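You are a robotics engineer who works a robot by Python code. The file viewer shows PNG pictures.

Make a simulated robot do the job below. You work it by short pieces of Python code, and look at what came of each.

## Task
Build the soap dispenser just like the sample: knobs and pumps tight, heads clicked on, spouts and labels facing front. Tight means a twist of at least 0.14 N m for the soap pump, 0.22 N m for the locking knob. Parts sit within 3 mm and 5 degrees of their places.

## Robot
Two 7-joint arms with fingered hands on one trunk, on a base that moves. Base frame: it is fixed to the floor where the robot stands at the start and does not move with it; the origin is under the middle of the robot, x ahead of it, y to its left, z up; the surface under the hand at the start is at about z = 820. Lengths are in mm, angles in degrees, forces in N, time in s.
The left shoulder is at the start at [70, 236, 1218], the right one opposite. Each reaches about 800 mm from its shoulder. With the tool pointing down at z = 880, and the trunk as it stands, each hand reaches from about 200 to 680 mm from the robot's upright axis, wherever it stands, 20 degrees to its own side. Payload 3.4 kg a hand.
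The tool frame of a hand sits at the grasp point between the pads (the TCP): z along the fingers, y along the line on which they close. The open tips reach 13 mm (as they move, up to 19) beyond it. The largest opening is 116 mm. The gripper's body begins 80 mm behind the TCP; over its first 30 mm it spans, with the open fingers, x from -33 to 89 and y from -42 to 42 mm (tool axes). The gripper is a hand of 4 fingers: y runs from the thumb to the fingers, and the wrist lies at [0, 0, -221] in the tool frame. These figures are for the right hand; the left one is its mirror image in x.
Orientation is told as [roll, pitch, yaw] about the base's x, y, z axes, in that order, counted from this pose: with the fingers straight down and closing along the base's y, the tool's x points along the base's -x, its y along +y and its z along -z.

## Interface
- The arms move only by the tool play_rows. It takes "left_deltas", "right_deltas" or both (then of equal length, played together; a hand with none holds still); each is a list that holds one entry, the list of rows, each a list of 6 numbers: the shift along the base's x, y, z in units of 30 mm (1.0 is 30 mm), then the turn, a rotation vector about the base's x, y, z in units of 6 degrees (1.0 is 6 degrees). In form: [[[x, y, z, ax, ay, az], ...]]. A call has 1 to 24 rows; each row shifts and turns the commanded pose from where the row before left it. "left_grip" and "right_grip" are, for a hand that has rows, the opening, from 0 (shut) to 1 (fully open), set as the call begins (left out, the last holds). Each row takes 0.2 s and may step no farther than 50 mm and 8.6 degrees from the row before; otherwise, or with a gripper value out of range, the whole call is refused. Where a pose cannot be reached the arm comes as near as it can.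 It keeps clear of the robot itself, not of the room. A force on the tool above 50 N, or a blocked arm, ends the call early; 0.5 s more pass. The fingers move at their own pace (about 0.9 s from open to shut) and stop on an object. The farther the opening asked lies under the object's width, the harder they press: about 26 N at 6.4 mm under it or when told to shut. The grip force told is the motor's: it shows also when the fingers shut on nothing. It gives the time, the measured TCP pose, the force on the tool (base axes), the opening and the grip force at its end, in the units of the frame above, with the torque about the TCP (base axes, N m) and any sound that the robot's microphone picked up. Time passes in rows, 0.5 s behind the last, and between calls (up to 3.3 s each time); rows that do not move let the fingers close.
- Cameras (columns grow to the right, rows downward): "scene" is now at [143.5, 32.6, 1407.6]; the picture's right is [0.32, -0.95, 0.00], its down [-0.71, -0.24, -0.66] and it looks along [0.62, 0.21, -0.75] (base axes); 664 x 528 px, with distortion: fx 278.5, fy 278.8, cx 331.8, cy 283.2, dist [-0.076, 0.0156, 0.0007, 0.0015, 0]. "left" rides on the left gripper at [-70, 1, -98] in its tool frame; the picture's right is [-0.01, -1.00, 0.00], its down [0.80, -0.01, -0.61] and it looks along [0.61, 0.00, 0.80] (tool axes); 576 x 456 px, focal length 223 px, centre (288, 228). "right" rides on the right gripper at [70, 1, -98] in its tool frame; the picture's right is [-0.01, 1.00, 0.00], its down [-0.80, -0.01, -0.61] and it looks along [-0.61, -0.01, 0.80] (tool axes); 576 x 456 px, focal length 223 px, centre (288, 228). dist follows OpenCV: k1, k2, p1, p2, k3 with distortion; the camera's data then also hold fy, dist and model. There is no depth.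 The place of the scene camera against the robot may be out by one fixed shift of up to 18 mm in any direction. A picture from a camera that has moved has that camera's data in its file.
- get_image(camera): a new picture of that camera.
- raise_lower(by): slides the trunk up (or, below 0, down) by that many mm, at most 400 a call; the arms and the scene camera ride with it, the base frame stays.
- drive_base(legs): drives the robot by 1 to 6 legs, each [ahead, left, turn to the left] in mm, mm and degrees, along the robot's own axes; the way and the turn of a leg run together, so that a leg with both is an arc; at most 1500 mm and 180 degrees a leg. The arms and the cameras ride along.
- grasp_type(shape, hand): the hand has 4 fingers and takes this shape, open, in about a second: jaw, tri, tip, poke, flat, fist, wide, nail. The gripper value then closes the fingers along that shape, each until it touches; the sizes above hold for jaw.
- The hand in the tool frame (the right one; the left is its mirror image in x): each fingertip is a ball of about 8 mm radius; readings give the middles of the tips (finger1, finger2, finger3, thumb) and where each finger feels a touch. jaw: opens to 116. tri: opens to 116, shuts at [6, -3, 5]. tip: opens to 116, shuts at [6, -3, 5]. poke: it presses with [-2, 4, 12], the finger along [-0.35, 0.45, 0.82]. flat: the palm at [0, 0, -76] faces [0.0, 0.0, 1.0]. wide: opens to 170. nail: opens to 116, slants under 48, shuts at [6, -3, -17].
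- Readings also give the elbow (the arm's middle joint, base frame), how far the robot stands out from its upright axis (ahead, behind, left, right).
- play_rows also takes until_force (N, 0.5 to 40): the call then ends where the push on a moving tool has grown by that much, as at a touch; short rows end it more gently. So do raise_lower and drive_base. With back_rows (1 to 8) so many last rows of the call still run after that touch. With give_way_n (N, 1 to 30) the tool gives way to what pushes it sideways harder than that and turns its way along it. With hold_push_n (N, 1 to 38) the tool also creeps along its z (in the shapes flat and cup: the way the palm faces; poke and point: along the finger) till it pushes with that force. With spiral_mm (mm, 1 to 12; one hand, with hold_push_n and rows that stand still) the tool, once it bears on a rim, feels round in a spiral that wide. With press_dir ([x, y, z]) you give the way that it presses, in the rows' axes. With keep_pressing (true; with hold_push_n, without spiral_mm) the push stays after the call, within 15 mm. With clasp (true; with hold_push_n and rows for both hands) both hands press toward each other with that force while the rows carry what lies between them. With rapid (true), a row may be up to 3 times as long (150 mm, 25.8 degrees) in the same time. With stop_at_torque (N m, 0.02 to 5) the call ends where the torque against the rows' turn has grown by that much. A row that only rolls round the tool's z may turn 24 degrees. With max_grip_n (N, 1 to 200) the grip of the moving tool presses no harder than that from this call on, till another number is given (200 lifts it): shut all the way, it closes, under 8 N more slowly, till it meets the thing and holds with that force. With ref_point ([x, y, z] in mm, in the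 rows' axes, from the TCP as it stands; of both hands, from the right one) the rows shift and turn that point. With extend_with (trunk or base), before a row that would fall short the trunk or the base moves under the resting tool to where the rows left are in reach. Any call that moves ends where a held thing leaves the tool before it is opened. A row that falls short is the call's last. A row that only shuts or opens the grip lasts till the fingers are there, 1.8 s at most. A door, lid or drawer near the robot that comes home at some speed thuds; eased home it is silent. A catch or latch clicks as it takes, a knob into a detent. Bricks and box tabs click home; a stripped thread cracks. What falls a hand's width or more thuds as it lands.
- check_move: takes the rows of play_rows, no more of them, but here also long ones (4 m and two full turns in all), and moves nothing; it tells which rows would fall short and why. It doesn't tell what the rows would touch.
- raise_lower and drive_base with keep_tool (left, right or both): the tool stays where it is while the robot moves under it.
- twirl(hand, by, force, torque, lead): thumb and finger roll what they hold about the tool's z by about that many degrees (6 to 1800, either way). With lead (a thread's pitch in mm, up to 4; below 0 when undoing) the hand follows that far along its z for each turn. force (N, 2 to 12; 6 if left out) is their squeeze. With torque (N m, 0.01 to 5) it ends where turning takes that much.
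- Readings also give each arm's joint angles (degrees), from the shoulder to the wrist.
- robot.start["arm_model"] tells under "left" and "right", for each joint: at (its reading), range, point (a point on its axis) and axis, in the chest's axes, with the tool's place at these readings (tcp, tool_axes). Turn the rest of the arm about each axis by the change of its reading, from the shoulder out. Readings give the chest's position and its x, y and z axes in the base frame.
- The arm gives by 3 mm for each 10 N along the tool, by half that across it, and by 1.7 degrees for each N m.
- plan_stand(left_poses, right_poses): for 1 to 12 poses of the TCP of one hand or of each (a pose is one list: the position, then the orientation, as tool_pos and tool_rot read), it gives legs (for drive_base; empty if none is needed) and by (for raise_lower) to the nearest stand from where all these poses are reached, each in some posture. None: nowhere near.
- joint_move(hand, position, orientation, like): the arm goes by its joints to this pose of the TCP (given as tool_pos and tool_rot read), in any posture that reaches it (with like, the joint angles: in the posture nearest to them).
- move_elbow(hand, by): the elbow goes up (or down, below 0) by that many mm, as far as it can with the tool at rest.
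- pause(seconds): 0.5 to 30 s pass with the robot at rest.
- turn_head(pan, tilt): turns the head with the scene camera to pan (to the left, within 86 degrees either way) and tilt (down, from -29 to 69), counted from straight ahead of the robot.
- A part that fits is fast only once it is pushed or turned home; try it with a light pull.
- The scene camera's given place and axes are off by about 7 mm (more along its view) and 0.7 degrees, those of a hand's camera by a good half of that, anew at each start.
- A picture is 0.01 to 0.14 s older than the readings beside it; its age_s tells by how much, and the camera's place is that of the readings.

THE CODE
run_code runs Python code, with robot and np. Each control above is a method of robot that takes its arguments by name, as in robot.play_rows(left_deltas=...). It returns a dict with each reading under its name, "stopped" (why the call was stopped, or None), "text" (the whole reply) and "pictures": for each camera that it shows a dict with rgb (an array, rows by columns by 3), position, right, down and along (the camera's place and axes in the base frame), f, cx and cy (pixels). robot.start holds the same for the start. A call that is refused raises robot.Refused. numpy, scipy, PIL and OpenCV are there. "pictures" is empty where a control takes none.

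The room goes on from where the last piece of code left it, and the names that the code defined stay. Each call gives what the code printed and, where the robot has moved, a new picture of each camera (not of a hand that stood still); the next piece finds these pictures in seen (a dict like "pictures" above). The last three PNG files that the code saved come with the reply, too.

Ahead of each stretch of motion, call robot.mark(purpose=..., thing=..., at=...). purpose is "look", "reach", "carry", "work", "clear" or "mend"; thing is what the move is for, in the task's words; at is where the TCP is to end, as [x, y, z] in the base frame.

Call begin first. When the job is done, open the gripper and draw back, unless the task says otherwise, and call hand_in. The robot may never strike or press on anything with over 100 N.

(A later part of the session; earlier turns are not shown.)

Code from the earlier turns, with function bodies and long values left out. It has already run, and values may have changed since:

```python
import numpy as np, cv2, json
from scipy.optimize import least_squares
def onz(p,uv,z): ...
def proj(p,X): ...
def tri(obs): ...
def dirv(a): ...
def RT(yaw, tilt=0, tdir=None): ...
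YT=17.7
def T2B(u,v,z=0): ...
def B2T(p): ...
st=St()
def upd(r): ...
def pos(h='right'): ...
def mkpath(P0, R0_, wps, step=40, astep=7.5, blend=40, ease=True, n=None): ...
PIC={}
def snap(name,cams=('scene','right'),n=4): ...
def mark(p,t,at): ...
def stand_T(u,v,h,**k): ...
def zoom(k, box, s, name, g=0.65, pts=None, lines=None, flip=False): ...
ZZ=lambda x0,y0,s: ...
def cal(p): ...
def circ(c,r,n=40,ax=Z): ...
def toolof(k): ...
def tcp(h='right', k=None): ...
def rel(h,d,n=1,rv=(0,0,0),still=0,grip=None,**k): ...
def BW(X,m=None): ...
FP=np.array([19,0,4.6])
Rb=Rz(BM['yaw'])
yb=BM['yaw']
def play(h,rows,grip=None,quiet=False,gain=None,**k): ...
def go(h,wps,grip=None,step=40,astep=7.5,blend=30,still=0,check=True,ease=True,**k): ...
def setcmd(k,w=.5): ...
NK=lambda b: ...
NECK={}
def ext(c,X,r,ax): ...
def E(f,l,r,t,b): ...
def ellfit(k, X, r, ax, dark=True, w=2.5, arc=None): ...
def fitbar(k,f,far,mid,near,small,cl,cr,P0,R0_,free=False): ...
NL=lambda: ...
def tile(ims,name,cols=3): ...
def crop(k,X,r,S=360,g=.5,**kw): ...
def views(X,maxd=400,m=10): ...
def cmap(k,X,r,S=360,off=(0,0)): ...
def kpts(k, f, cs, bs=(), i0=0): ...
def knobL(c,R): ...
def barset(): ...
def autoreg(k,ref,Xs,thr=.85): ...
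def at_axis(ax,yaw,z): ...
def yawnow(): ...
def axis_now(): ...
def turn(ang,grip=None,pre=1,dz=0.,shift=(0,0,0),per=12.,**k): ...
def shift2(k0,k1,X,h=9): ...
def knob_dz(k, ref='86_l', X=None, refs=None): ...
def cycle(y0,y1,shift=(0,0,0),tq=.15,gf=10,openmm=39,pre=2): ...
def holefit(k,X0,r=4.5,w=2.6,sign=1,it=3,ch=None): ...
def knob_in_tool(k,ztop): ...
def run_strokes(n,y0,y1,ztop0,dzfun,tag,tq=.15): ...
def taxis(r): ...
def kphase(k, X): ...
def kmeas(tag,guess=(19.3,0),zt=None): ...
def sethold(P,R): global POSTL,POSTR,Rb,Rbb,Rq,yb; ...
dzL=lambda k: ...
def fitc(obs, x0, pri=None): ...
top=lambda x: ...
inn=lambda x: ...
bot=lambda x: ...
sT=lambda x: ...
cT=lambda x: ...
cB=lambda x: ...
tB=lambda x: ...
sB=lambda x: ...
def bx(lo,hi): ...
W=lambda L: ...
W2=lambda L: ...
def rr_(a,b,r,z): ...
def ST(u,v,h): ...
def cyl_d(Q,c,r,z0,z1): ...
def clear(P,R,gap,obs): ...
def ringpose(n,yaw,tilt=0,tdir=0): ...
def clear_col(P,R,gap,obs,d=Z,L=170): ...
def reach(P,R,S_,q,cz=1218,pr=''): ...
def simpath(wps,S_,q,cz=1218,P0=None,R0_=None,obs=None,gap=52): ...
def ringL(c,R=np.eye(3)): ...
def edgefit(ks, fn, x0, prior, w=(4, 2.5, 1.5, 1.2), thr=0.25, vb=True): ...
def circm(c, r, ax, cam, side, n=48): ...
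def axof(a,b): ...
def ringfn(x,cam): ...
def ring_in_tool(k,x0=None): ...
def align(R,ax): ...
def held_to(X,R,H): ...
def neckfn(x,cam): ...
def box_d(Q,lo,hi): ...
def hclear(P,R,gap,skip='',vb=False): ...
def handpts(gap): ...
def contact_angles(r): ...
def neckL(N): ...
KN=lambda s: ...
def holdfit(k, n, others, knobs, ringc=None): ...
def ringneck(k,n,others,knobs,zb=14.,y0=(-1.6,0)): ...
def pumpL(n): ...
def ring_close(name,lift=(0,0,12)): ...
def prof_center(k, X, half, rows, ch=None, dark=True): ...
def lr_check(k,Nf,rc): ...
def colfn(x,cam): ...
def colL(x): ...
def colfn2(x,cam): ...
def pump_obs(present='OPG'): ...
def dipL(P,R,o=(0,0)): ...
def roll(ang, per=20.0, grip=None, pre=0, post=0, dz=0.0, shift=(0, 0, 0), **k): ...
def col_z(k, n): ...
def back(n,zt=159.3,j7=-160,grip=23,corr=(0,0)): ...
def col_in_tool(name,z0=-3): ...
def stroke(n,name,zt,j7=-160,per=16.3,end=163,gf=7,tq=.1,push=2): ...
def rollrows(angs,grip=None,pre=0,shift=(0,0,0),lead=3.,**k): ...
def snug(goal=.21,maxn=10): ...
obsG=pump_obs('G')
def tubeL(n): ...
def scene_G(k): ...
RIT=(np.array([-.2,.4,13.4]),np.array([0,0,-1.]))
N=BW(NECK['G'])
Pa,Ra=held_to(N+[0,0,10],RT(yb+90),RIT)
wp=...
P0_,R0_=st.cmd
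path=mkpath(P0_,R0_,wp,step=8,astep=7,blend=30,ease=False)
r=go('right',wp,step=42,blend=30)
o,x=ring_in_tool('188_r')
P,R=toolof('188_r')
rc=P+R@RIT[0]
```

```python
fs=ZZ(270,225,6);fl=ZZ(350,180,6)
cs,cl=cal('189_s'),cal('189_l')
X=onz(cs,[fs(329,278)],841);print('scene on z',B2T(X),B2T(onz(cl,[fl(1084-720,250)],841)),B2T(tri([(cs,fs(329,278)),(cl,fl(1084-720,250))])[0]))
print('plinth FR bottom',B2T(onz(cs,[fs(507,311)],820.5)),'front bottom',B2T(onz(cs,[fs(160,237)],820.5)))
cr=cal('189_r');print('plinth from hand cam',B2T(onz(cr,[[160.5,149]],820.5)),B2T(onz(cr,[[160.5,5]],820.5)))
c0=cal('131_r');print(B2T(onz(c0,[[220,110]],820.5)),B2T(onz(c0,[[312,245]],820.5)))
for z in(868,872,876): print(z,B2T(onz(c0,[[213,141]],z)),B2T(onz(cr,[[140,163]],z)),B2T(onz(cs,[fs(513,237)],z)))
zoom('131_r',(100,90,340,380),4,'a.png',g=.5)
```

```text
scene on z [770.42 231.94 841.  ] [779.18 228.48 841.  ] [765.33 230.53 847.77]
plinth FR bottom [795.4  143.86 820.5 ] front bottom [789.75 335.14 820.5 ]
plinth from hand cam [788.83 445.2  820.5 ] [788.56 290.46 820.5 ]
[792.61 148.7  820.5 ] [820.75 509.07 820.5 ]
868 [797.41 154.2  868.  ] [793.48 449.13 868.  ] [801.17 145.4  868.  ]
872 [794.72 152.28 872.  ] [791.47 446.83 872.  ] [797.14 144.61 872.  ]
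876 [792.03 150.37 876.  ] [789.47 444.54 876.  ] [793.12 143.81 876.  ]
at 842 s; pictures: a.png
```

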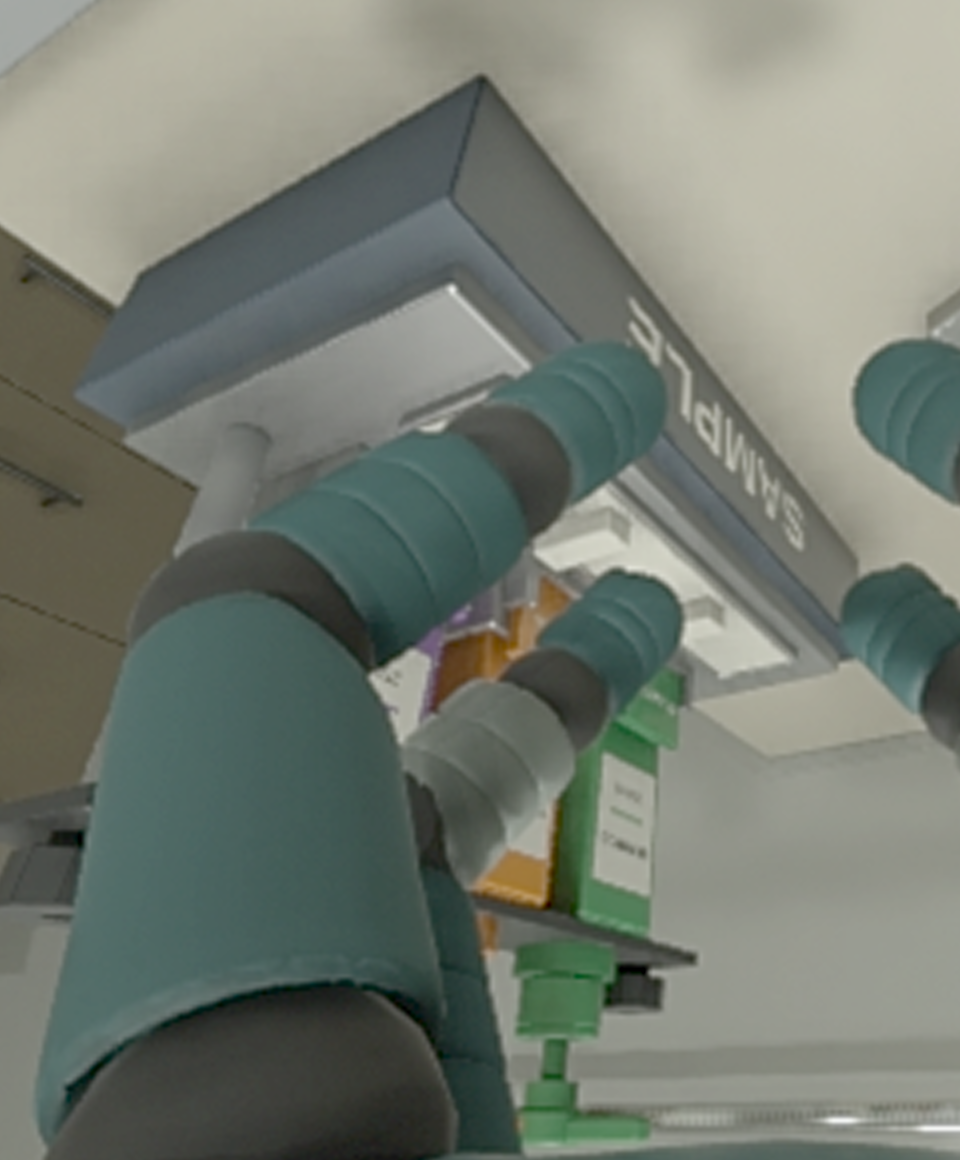

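```python
def sclear(P,R,gap):
    H_=handpts(gap);Q=np.array([B2T(q) for q in P+H_[:,:3]@R.T])
    o={'plinth':box_d(Q,[789,145,820],[960,447,878]),'stray':box_d(Q,[800,160,870],[945,432,901]),'sbottles':box_d(Q,[858,155,880],[935,437,1095])}
    o={k:(v-H_[:,3]).min() for k,v in o.items()};k=min(o,key=o.get);return (round(o[k],1),k)
Re=RT(YT+176);Xe=T2B(766,231,856);Pe=Xe-Re@FP
wp=[(T2B(690,250,1040),RT(YT+140)),(Pe+T2B(-10,0,110),Re),(Pe+T2B(-3,0,32),Re)]
st.cmd=tcp();P0_,R0_=st.cmd;path=mkpath(P0_,R0_,wp+[(Pe,Re)],step=8,astep=4,blend=30,ease=False)
print(min(hclear(p,r_,34) for p,r_ in path),min(sclear(p,r_,34) for p,r_ in path))
ims=[crop(k,T2B(640,-218,835),45,S=420) for k in['10_r','36_r','35_r','44_r','53_r','169_r']];tile(ims,'b.png',3)
mark('mend','green ring',Pe)
r=go('right',wp,step=32,astep=7.5,blend=30,grip=34/116)
snap('190',('right','scene'))
zoom('190_r',(170,60,410,280),4,'a.png',g=.5)
```

```text
(np.float64(20.6), 'stemP') (np.float64(10.7), 'plinth')
R t 845.5 stop: None pos=[637.5, 446.4, 891.5] rot=[0.0, 0.2, -166.5] force=[-0.8, 0.3, 0.2] torque=[0.01, -0.02, -0.01] gap=34.4 force=0.1 joint angles=[40.9, 80.4, -62.9, 77.5, -93.1, 67.3, -11.5]
    | right joints allow a turn about the tool's z of: [180.0, -160.0]
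    lag [-0.91 -0.97 -1.66]
at 846 s; pictures: scene, right, b.png, a.png
```

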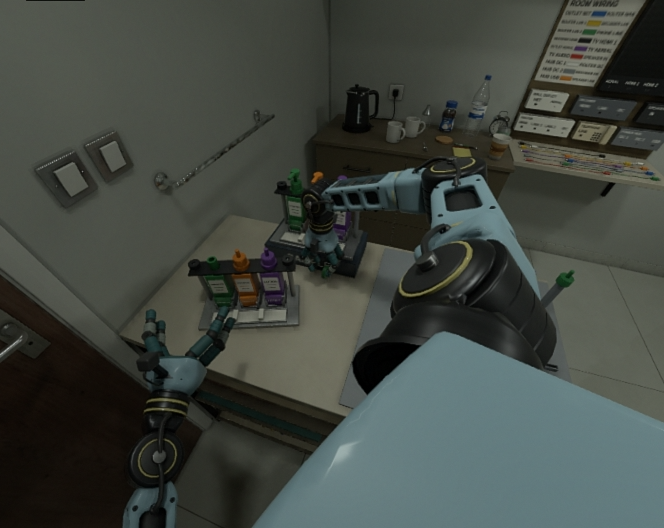

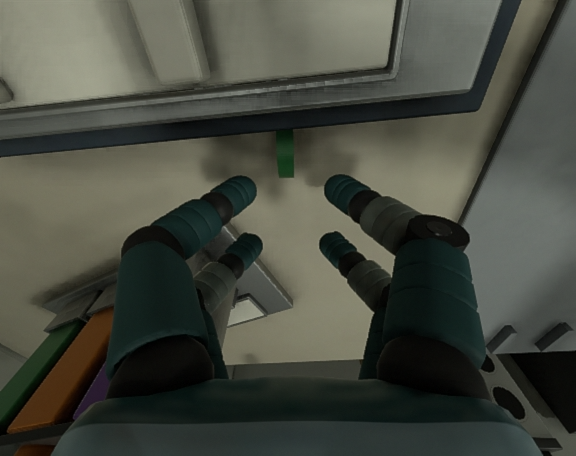

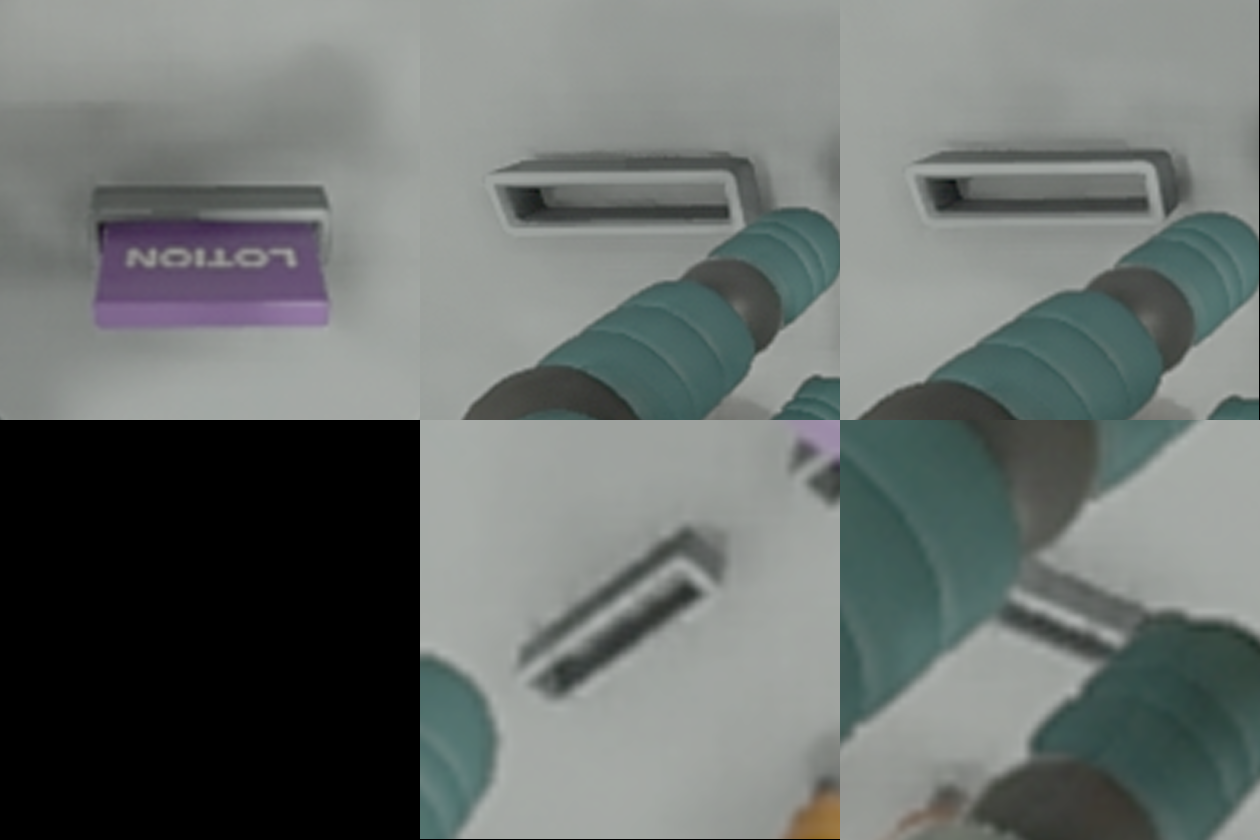

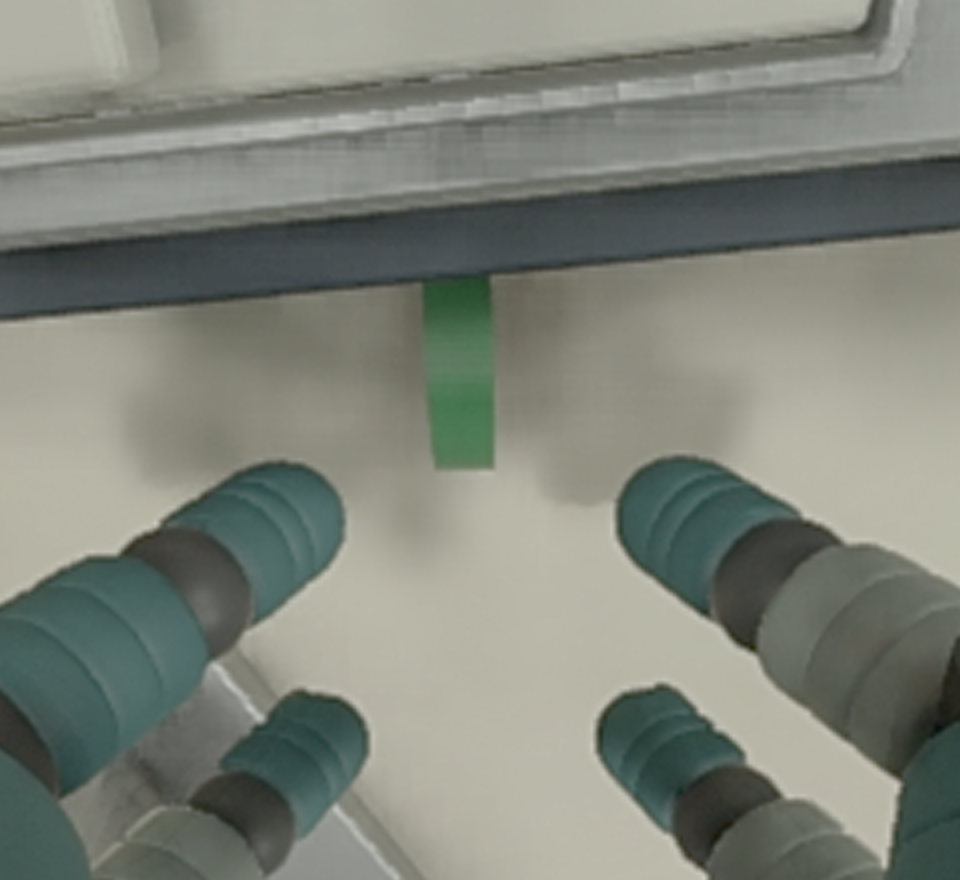

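```python
c=cal('190_r');f=ZZ(170,60,4)
def edge_ring(x):
    C=T2B(x[0],x[1],840.2);ax=dirv(YT+90+x[2]);return C,ax
def res_(x):
    C,ax=edge_ring(x);o=[]
    for s,(xm,xt) in zip((1,-1),((424,436),(495,494))):
        u=proj(c,circ(C+s*4.85*ax,20,180,ax));i=u[:,1].argmax();o+=[u[i,1]-f(0,468)[1],u[i,0]-f(xt,0)[0]]
        top=C+s*4.85*ax+[0,0,20];o+=[proj(c,top)[0]-f(xm,0)[0]]
    return np.r_[o,x[2]*.02]
s=least_squares(res_,[770,231,0]);print(s.x,s.fun.round(2));CE,AE=edge_ring(s.x);P,R=toolof('190_r');print('top in tool',R.T@(CE+[0,0,16.2]-P),'axis',R.T@AE,st.cmd[0]-P)
# plate stand
def standfn(x,cam):
    C=T2B(x[0],x[1],x[2]);du=dirv(YT+x[3]);dv=dirv(YT+90+x[3]);o=[];t=np.linspace(-.85,.85,24)[:,None]
    for hw,hl in((x[4],x[5]),(x[4]-x[6],x[5]-x[6])):
        for s in(-1,1): o+=[(C+s*hw*du+t*hl*dv,np.ones(24,bool)),(C+s*hl*dv+t[::3]*hw*du,np.ones(8,bool))]
    return o
A=[]
for k,(cx,cy) in {'35_r':(1035-840,193),'36_r':(618-420,202)}.items():
    cc=cal(k);X0=T2B(640,-218,835);u=proj(cc,X0);h=45*cc['f']/((X0-cc['position'])@np.array(cc['along']));A.append((cc,(u[0]-h+cx*2*h/420,u[1]-h+cy*2*h/420)));print(k,B2T(onz(cc,[A[-1][1]],839)))
x0=B2T(onz(A[0][0],[A[0][1]],839));xs=edgefit(['35_r','36_r'],standfn,[x0[0],x0[1],839,0,7.5,25,2.5],[.01,.01,.05,.1,.05,.05,.1],w=(2,1.5,1.2))
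Ls=[L for L,m in standfn(xs,None)];tile([crop(k,T2B(xs[0],xs[1],xs[2]),40,S=480,lines=Ls) for k in['35_r','36_r','53_r','10_r']],'a.png',2)
```

```text
[770.05 232.5   -3.01] [ 0.23 -0.1   0.48 -0.26 -0.03 -0.37 -0.06]
top in tool [27.05 -2.67 34.1 ] axis [-0.02 -1.   -0.  ] [1.   0.66 1.97]
35_r [ 644.77 -217.87  839.  ]
36_r [ 642.89 -218.29  839.  ]
edgefit [ 645.49 -220.69  842.72    0.21    6.47   23.95    1.97] n 252 med 0.22
at 846 s; pictures: a.png
```

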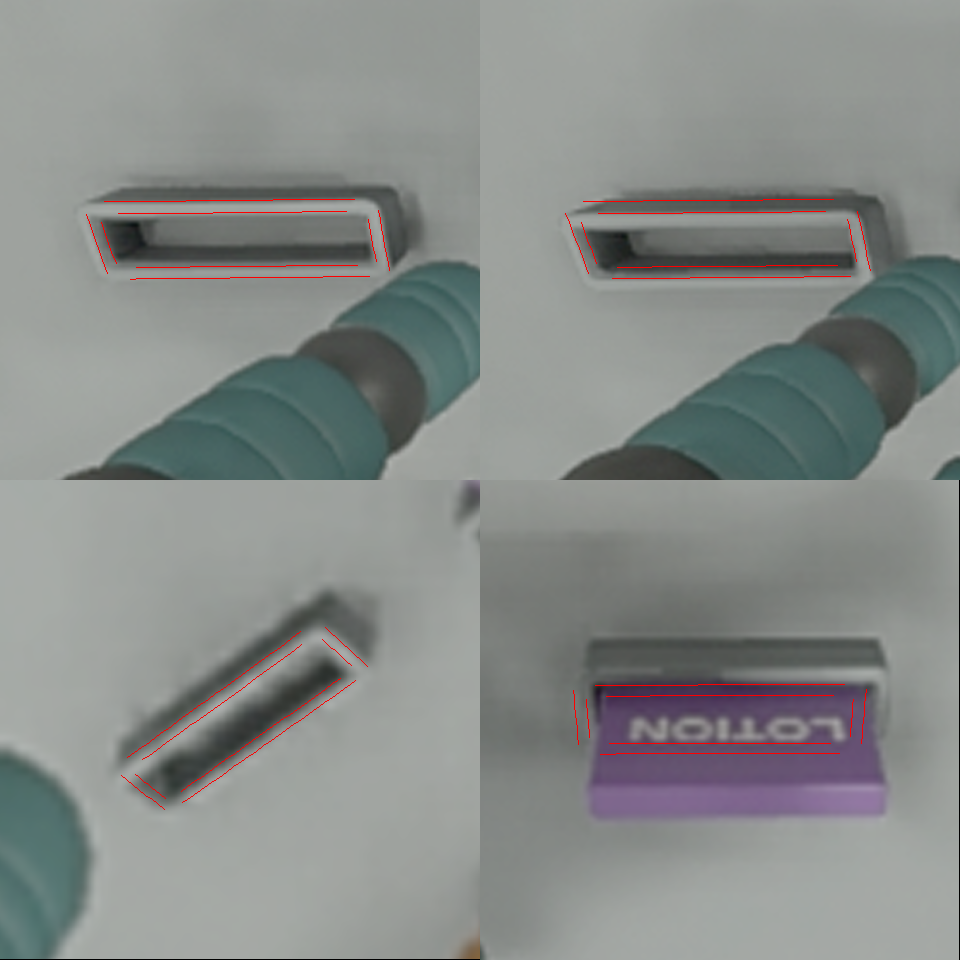

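```python
setcmd('190_r',.6);Re=RT(YT+177);Pe=CE+[0,0,16.0]+T2B(-.7,0,0)-Re@FP
r=go('right',[(Pe+[0,0,20],Re),(Pe,Re)],step=8,blend=0,ease=False,until_force=2.)
snap('191',('right',));P,R=toolof('191_r')
def edgeL(C,ax): return [circ(C+s*4.85*ax,r_,60,ax) for s in(1,-1) for r_ in(20,)]
print('top in tool',R.T@(CE+[0,0,16.2]-P))
zoom('191_r',(220,120,360,240),6,'a.png',g=.5,lines=edgeL(CE,AE),pts=[P+R@FP])
```

```text
R t 847.3 stop: None pos=[644.3, 451.1, 862.7] rot=[0.1, 0.1, -165.6] force=[0.7, -0.7, 1.2] torque=[0.01, 0.01, -0.01] gap=34.4 force=0.0 joint angles=[39.8, 75.8, -63.5, 70.5, -93.3, 65.1, -15.6]
    | right joints allow a turn about the tool's z of: [180.0, -150.0]
    lag [-0.01  0.34  1.63]
top in tool [20.11  0.09  5.77]
at 847 s; pictures: scene, right, a.png
```

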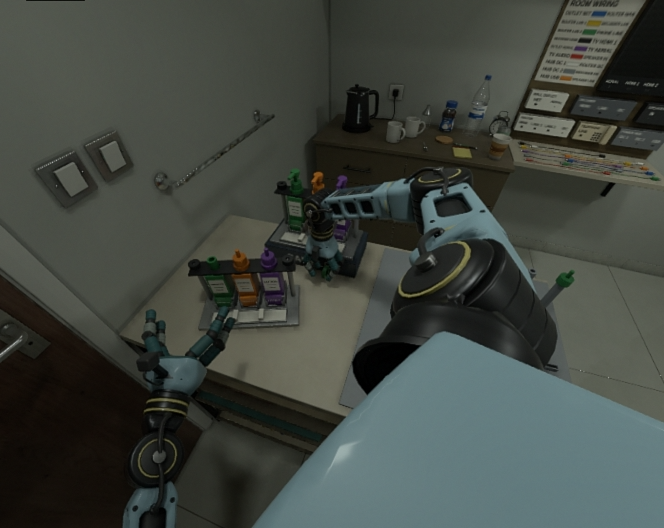

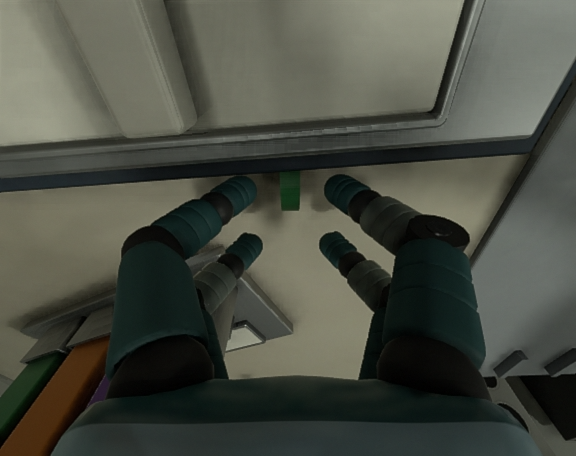

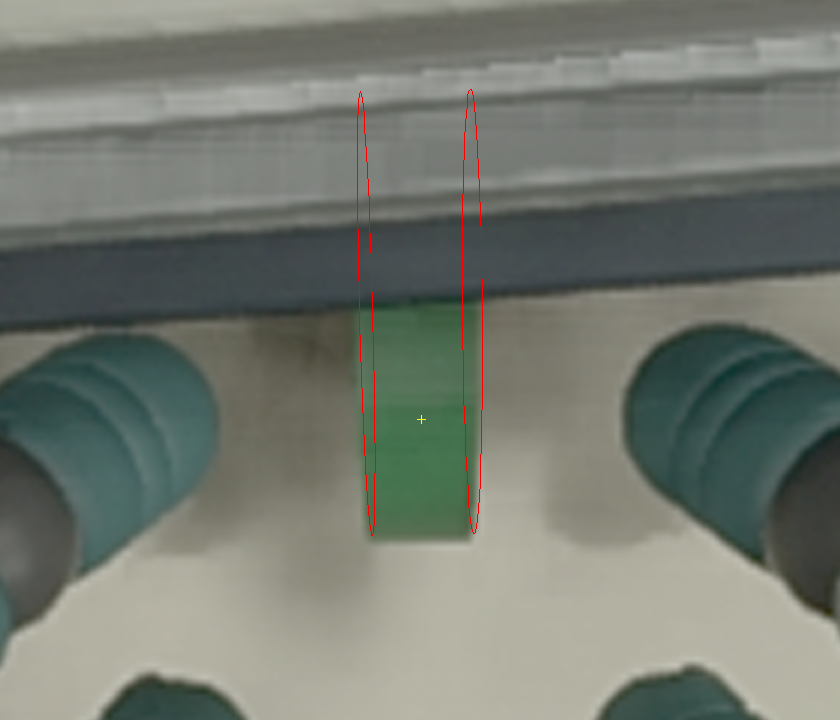

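```python
r=play('right',[[0,0,-2.5/30,0,0,0]]+[[0]*6]*6,grip=0.,max_grip_n=5);print(r['right_fingertips'],contact_angles(r))
r=rel('right',T2B(-10,0,7),2);print(r['right_fingertips'],r.get('right_touch'))
snap('192',('right',));P,R=toolof('192_r')
CT=np.array([19.8,0,19.5])
zoom('192_r',(220,100,360,240),6,'a.png',g=.5,lines=edgeL(P+R@CT,R[:,1]),pts=[P+R@FP])
```

```text
R t 849.2 stop: None pos=[645.0, 450.7, 858.1] rot=[0.1, 0.1, -165.5] force=[-0.5, -0.2, 0.4] torque=[0.0, -0.01, 0.02] gap=5.8 force=5.4 joint angles=[39.7, 75.4, -63.5, 69.8, -93.4, 64.8, -15.9]
    | left_mean force: [-0.05, -0.11, 0.07]
    | right_mean force: [0.06, 0.05, 0.16]
    | right_touch: [[19.0, 2.7, 5.2], -, -, [18.7, -7.1, 4.1]]
    | right joints allow a turn about the tool's z of: [180.0, -150.0]
    lag [ 0.52  0.07 -0.24]
[[18.6, 8.5, 4.3], [-19.1, 5.0, 3.5], [-19.3, -8.1, 4.1], [18.4, -13.0, 4.1]] [(0.9, 5.8), None, None, (0.0, 5.9)]
R t 850.1 stop: None pos=[636.2, 447.0, 865.8] rot=[0.1, 0.2, -165.5] force=[-0.5, -1.1, -0.1] torque=[-0.02, 0.0, 0.01] gap=5.4 force=5.2 joint angles=[39.3, 77.5, -63.5, 74.2, -93.7, 64.8, -13.2]
    | right_touch: [[19.0, 3.0, 5.0], -, -, [18.4, -6.7, 3.7]]
    | right joints allow a turn about the tool's z of: [180.0, -150.0]
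    lag [ 1.35 -0.41  0.89]
[[19.1, 8.7, 4.8], [-19.1, 5.0, 3.5], [-18.5, -7.7, 3.5], [18.4, -13.0, 4.1]] [[19.0, 3.0, 5.0], None, None, [18.4, -6.7, 3.7]]
at 850 s; pictures: scene, right, a.png
```

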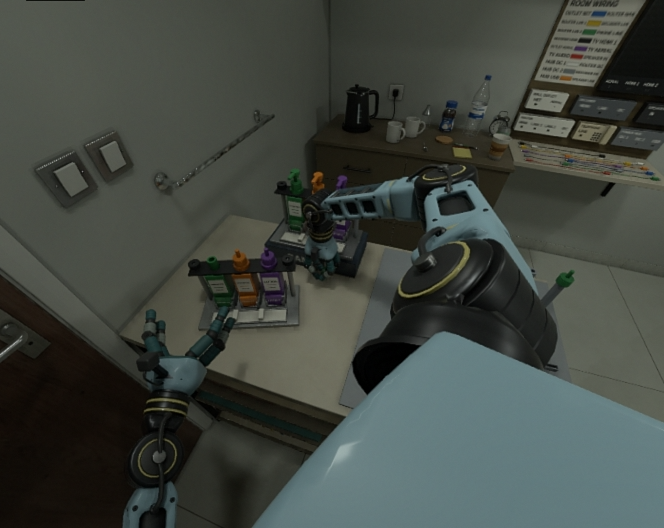

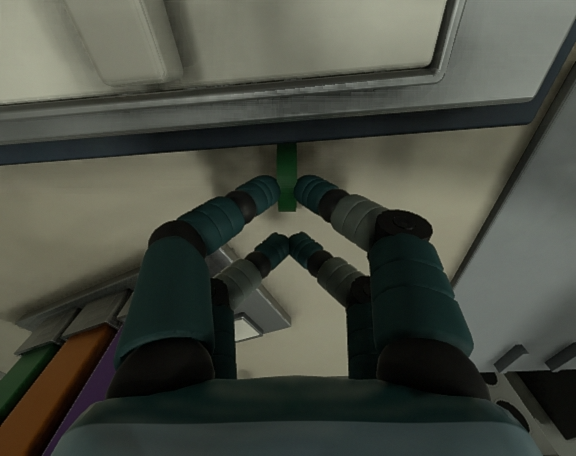

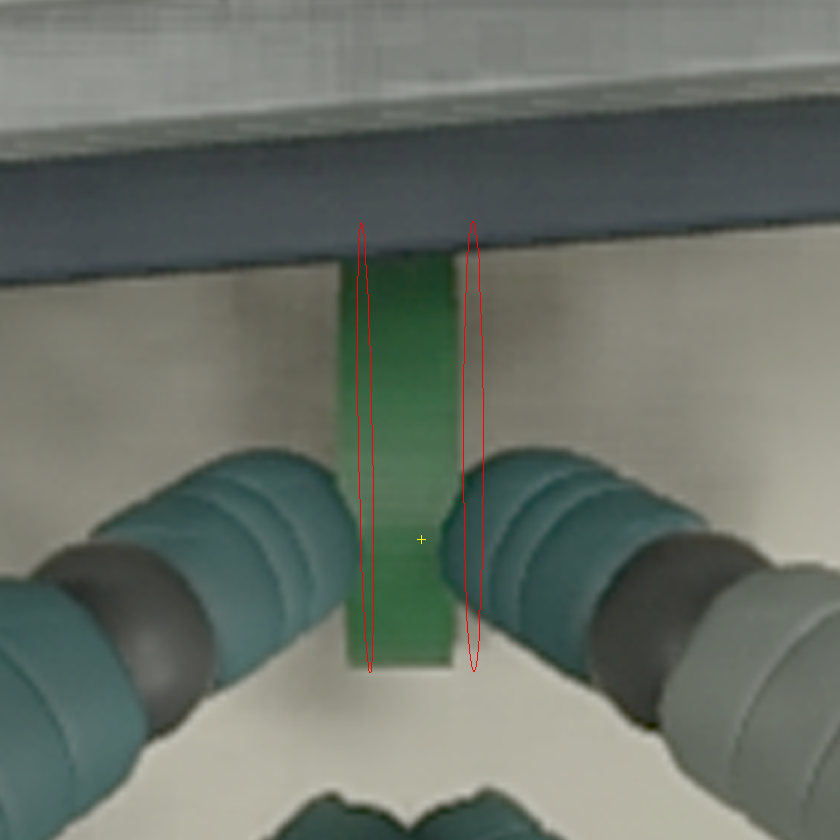

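```python
CT=np.array([20.2,-1.9,19.5]);TL_=52.
RL_=RT(YT+180,TL_,YT-90);zt=RL_[:,2];nd=RL_[:,1]*(-1 if RL_[2,1]>0 else 1)
ST_=T2B(644,-218.5,840);piv=T2B(644,-239.5,840);Cl=piv-20*zt-4.85*nd;Pl=Cl-RL_@CT
print(B2T(Pl),B2T(Pl-221*zt));H_=handpts(18);print('lowest hand pt',((Pl+H_[:,:3]@RL_.T)[:,2]-H_[:,3]).min())
mark('mend','green ring',Pl)
wp=[(T2B(700,130,892),RT(YT+179,8,YT-90)),(T2B(640,-90,895),RT(YT+180,38,YT-90)),(Pl+T2B(0,8,16),RL_),(Pl+[0,0,9],RL_)]
P0_,R0_=st.cmd;path=mkpath(P0_,R0_,wp,step=8,astep=4,blend=30,ease=False);print(min(hclear(p,r_,8) for p,r_ in path),min(sclear(p,r_,8) for p,r_ in path))
r=go('right',wp,step=30,astep=5,blend=30);print(r['right_fingertips'],r.get('right_touch'))
snap('193',('right','scene'));P,R=toolof('193_r')
xs0=[644,-218.5,840,0,6.6,24.3,2.]
zoom('193_r',(190,60,390,260),5,'a.png',g=.5,lines=edgeL(P+R@CT,R[:,1])+[(L,(0,255,255)) for L,m in standfn(xs0,None)])
```

```text
[ 623.8  -212.53  869.64] [ 623.8   -38.38 1005.7 ]
lowest hand pt 845.1632106742662
(np.float64(21.0), 'bar') (np.float64(21.4), 'plinth')
R t 851.9 stop: stopped in row 7 (right hand): the held thing left the tool; the commanded pose is now the measured one pos=[627.7, 326.9, 891.3] rot=[9.3, 0.1, -163.1] force=[0.0, 0.1, -0.5] torque=[-0.05, -0.01, 0.01] gap=0.0 force=4.9 joint angles=[30.9, 97.8, -67.1, 100.5, -90.9, 62.4, -5.8]
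    | right joints allow a turn about the tool's z of: [170.0, -160.0]
    | stopped in row 7 (right hand): the held thing left the tool; the commanded pose is now the measured one
[[19.0, 6.5, 4.9], [-19.1, 6.3, 6.9], [-18.6, -6.4, 4.7], [19.0, -7.9, 4.9]] None
at 852 s; pictures: scene, right, a.png
```

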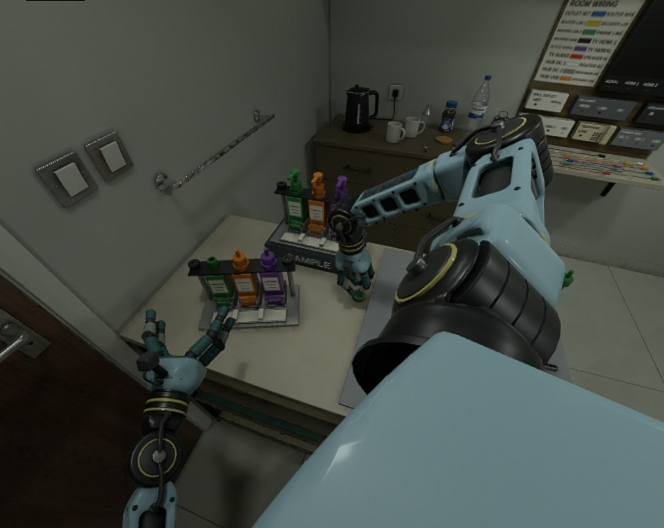

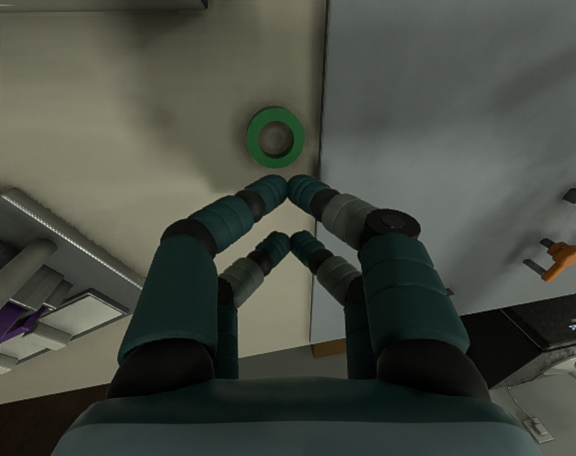

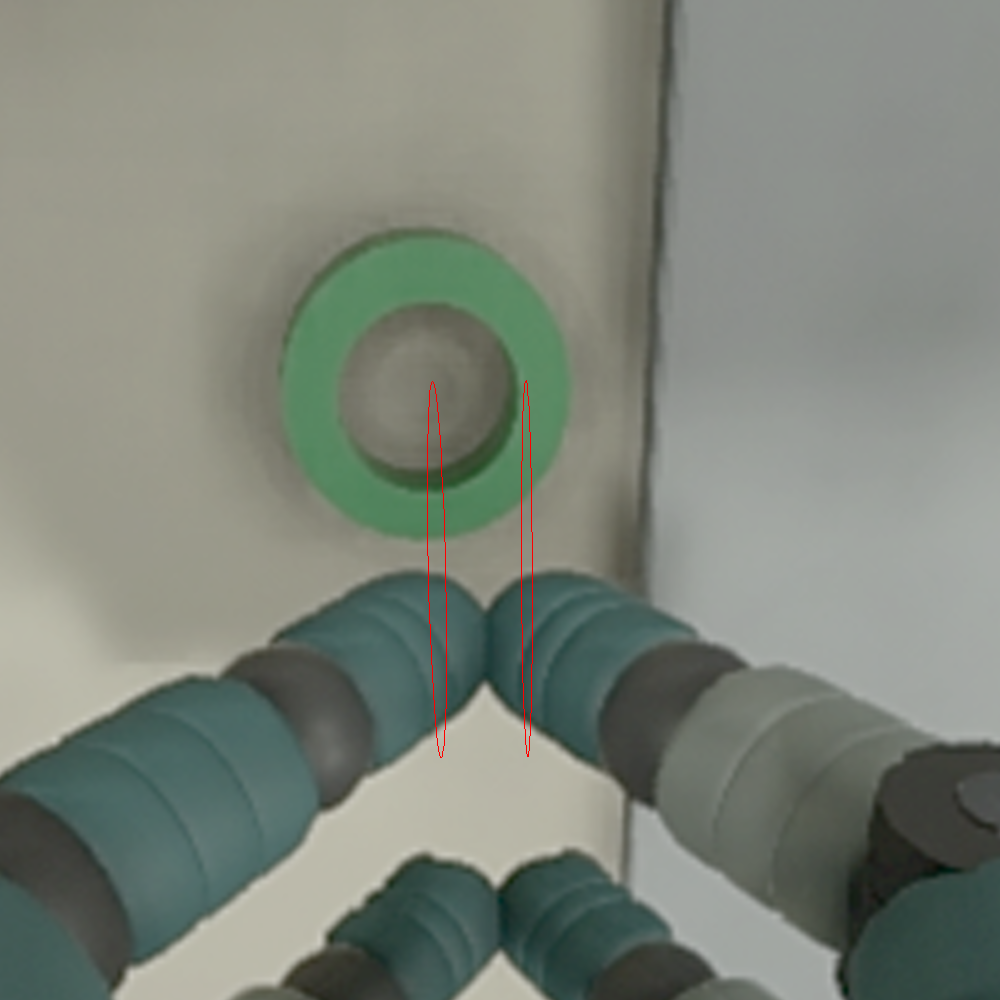

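```python
c=cal('193_r');X=onz(c,[[275,137]],824)
x=edgefit('193_r',ringfn,np.r_[X[:2],819.3,0,0],[.01,.01,3,1,1],w=(5,3,1.5,1.2));print(B2T(x[:3]))
f=ZZ(190,60,5);print('mat edge',[B2T(onz(c,[f(*p)],z)).round(1) for p,z in[((664,200),828.5),((650,500),828.5)]])
RgG=RT(YT+90);PgG=np.r_[x[:2],832.]+T2B(0,2,0)
print(sclear(PgG,RgG,42),hclear(PgG,RgG,42))
mark('mend','green ring',PgG)
st.cmd=tcp()
r=go('right',[(PgG+[0,0,28],RgG)],step=20,astep=8.3,grip=42/116)
snap('194',('right',));P,R=toolof('194_r')
x=edgefit('194_r',ringfn,np.r_[x[:2],819.3,0,0],[.01,.01,1,.3,.3],w=(5,3,1.5,1.2));print('ring',B2T(x[:3]),'in tool',R.T@(x[:3]-P))
zoom('194_r',(170,80,410,300),4,'a.png',g=.5,lines=ringL(x[:3])+[np.array([T2B(u_,81,828.5) for u_ in(650,790)])])
```

```text
edgefit [652.14 333.78 819.23   0.94   0.08] n 125 med 0.12
[722.75 119.7  819.23]
mat edge [array([745.4,  87.8, 828.5]), array([705.9,  87.2, 828.5])]
(np.float64(9.7), 'plinth') (np.float64(105.0), 'bar')
R t 854.8 stop: None pos=[651.5, 335.0, 859.8] rot=[0.0, 0.3, 107.7] force=[0.6, 0.0, 0.6] torque=[0.0, -0.03, 0.04] gap=39.7 force=0.0 joint angles=[26.1, 98.1, -70.1, 95.0, -85.2, 46.2, 75.2]
    | right joints allow a turn about the tool's z of: [90.0, -240.0]
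    lag [ 0.11 -0.52 -0.11]
edgefit [653.92 329.99 819.56   0.35  -0.59] n 133 med 0.11
ring [723.29 115.56 819.56] in tool [ 5.48 -0.35 40.45]
at 855 s; pictures: scene, right, a.png
```

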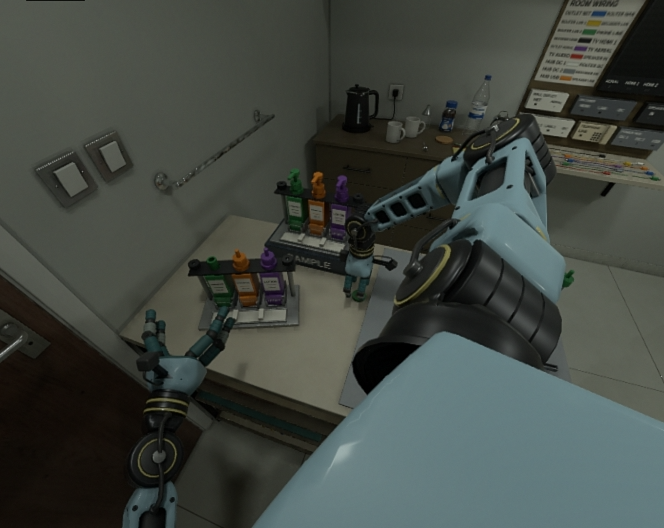

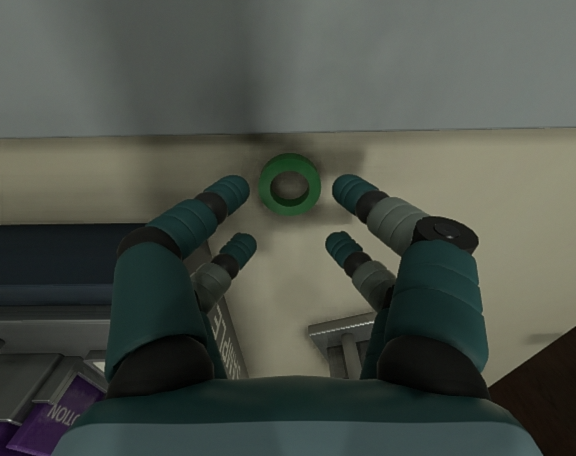

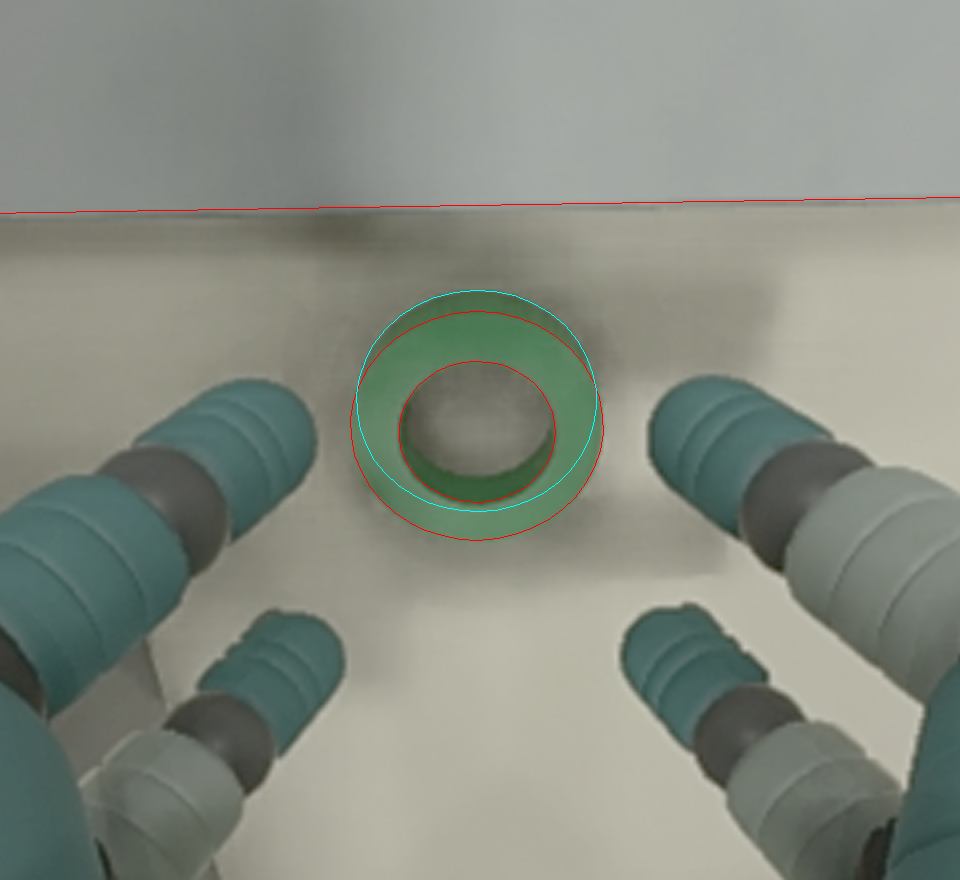

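```python
import inspect
ks=snap('200',cams=('scene','right','left'))
print(type(ks), ks if not isinstance(ks,(dict,list,tuple)) else '')
import os
print(os.getcwd())
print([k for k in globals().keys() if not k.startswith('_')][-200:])
```

```text
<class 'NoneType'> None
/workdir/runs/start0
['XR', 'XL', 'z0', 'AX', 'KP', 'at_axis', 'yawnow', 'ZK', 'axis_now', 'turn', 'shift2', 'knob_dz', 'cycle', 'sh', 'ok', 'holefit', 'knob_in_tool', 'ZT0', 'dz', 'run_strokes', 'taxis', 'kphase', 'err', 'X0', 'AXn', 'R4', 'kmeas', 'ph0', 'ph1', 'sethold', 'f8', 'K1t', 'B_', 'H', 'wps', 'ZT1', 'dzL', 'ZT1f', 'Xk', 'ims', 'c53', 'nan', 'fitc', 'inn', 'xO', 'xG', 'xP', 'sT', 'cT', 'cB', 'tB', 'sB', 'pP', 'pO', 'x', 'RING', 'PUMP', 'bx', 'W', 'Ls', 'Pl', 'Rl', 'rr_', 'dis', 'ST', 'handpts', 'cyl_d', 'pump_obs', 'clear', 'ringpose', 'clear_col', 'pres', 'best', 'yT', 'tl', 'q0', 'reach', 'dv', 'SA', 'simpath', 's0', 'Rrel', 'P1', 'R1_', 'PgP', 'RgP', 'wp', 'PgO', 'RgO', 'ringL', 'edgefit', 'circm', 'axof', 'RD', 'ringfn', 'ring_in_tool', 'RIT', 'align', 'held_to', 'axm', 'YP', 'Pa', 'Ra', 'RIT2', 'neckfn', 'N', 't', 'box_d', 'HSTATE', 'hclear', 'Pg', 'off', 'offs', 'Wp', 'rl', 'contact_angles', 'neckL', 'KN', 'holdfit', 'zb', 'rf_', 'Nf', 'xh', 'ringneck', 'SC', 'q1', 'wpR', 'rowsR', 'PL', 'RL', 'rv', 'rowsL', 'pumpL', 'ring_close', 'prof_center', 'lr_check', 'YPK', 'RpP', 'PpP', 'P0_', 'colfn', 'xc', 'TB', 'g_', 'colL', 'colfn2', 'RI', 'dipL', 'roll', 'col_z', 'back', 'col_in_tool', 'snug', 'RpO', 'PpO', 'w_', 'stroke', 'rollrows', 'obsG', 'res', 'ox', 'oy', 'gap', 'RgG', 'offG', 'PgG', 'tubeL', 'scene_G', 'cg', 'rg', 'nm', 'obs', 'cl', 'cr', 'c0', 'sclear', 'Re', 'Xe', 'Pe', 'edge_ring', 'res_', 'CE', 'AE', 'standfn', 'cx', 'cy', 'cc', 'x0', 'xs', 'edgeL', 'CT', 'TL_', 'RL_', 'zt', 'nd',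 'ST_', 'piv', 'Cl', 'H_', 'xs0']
at 855 s; pictures: none, as the robot has not moved
```

```python
print([k for k in PIC if k.startswith('200')])
from PIL import Image
def show(k,name,s=1.5,g=.7):
    im=PIC[k]['rgb'].astype(float)/255
    im=(np.clip(im,0,1)**g*255).astype(np.uint8)
    Image.fromarray(im).resize((int(im.shape[1]*s),int(im.shape[0]*s)),Image.BICUBIC).save(name)
kk=[k for k in PIC if k.startswith('200')]
for k,n in zip(kk,['a.png','b.png','c.png']): show(k,n)
print(tcp(), st.cmd)
print(st.r['text'])
```

```text
['200_s', '200_r', '200_l']
(array([651.65, 335.16, 859.89]), array([[ 0.3 , -0.95,  0.  ],
       [-0.95, -0.3 , -0.01],
       [ 0.01, -0.  , -1.  ]])) (array([651.57, 335.5 , 859.96]), array([[ 0.3 , -0.95,  0.  ],
       [-0.95, -0.3 , -0.  ],
       [ 0.  , -0.  , -1.  ]]))
time: 854.8
left_tool_pos: [271.0, 464.0, 1040.4]
left_tool_rot: [176.0, -87.2, -136.7]
left_contact_force: [-0.5, 0.8, 0.8]
left_wrist_torque: [0.0, 0.0, 0.02]
left_finger_gap: 115.9
left_grasp_force: 0.1
left_shape: jaw
left_fingertips: [[-18.8, 66.1, 5.5], [19.3, 66.0, 4.8], [19.8, -65.7, 5.0], [-19.4, -66.1, 4.2]]
left_joint angles: [9.1, 0.6, -47.1, 93.6, -117.8, 10.7, -144.3]
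left_elbow: [-100.3, 90.8, 1010.9]
right_tool_pos: [651.5, 335.0, 859.8]
right_tool_rot: [0.0, 0.3, 107.7]
right_contact_force: [0.6, 0.0, 0.6]
right_wrist_torque: [0.0, -0.03, 0.04]
right_finger_gap: 39.7
right_grasp_force: 0.0
right_shape: jaw
right_fingertips: [[18.7, 29.1, 5.2], [-19.4, 29.8, 5.1], [-18.5, -28.6, 4.3], [18.9, -28.8, 5.0]]
right_joint angles: [26.1, 98.1, -70.1, 95.0, -85.2, 46.2, 75.2]
right_elbow: [632.0, 113.4, 1292.6]
right joints allow a turn about the tool's z of: [90.0, -240.0]
trunk travel left (down, up): [-784.0, 156.0]
robot x, y, heading: [131.4, -15.4, 96.0]
stands out: [532.0, 263.0, 299.0, 623.0]
chest position: [131.1, -12.6, 1277.1]
chest axes: [[-0.1063, 0.9943, -0.0015], [-0.9943, -0.1063, 0.0021], [0.0019, 0.0017, 1.0]]
head pan, tilt: [-60.0, 47.9]
at 855 s; pictures: a.png, b.png, c.png
```

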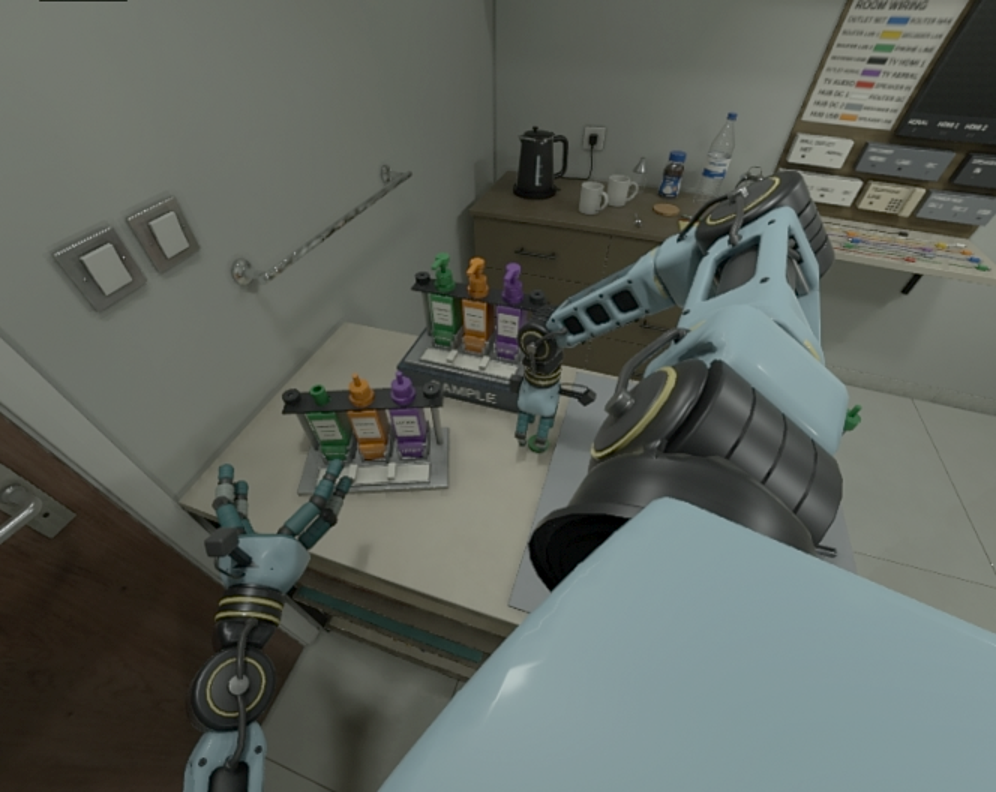

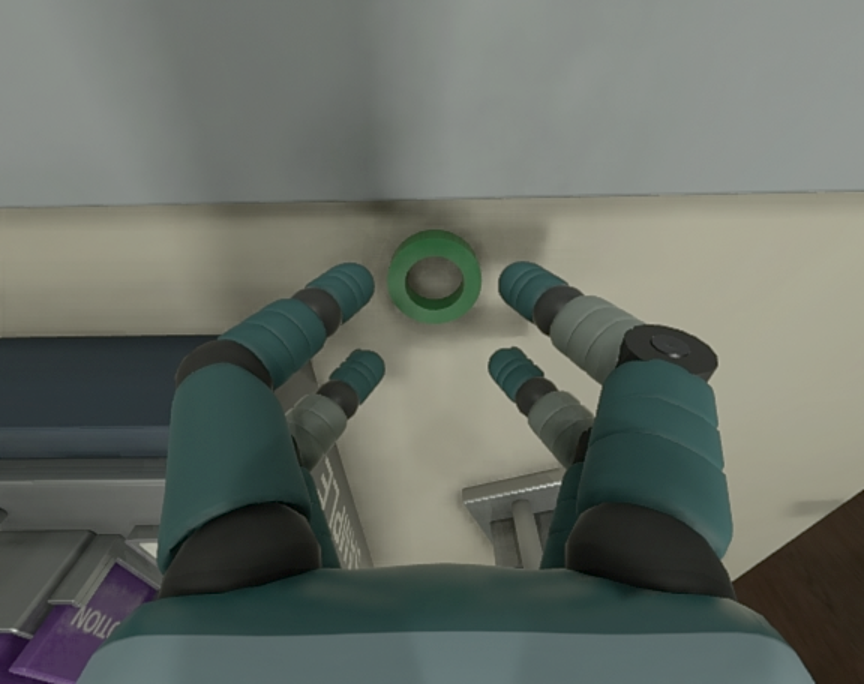

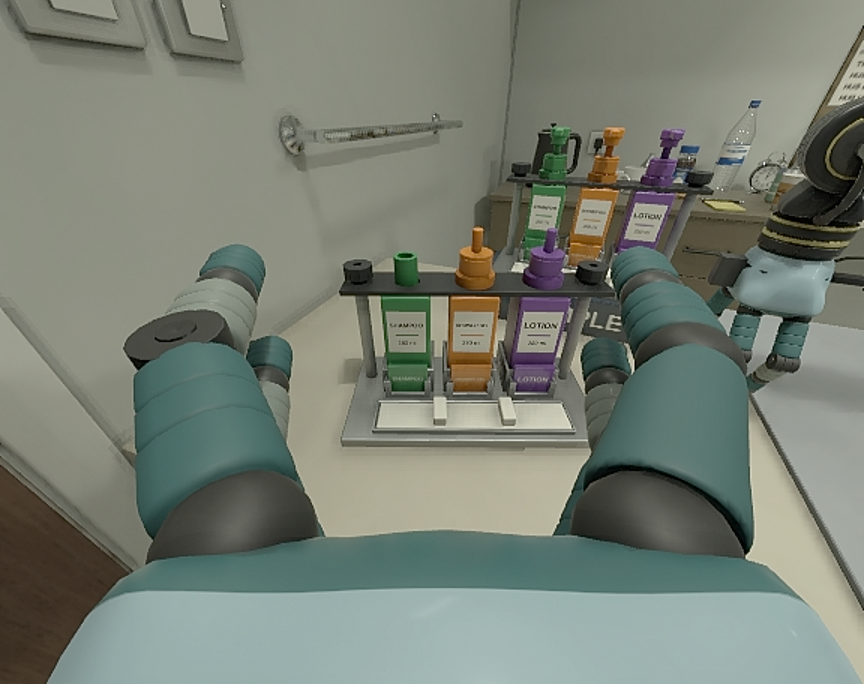

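```python
mark('mend','green ring',[653.8,330.2,832])
r=go('right',[(np.array([653.7,330.5,848.]),RgG),(np.array([653.7,330.5,836.]),RgG)],grip=31/116,step=7,blend=5,until_force=4)
snap('201',cams=('right',))
P,R=toolof('201_r');print(P, R.T@(np.array([653.9,330,819.5])-P))
x=edgefit('201_r',ringfn,np.r_[653.9,330,819.5,0,0],[.01,.01,1,1,1]);print(x,R.T@(x[:3]-P))
show('201_r','a.png')
```

```text
Traceback (most recent call last):
  File "code266", line 3, in <module>
    r=go('right',[(np.array([653.7,330.5,848.]),RgG),(np.array([653.7,330.5,836.]),RgG)],grip=31/116,step=7,blend=5,until_force=4)
  File "code72", line 22, in go
    return play(h,rows+[[0]*6]*still,grip,**k)
  File "code72", line 5, in play
    r=_play(h,rows,grip,quiet,**k)
  File "code265", line 5, in show
    im=PIC[k]['rgb'].astype(float)/255
       ~~~^^^
TypeError: unhashable type: 'dict'
at 857 s; pictures: scene, right
```

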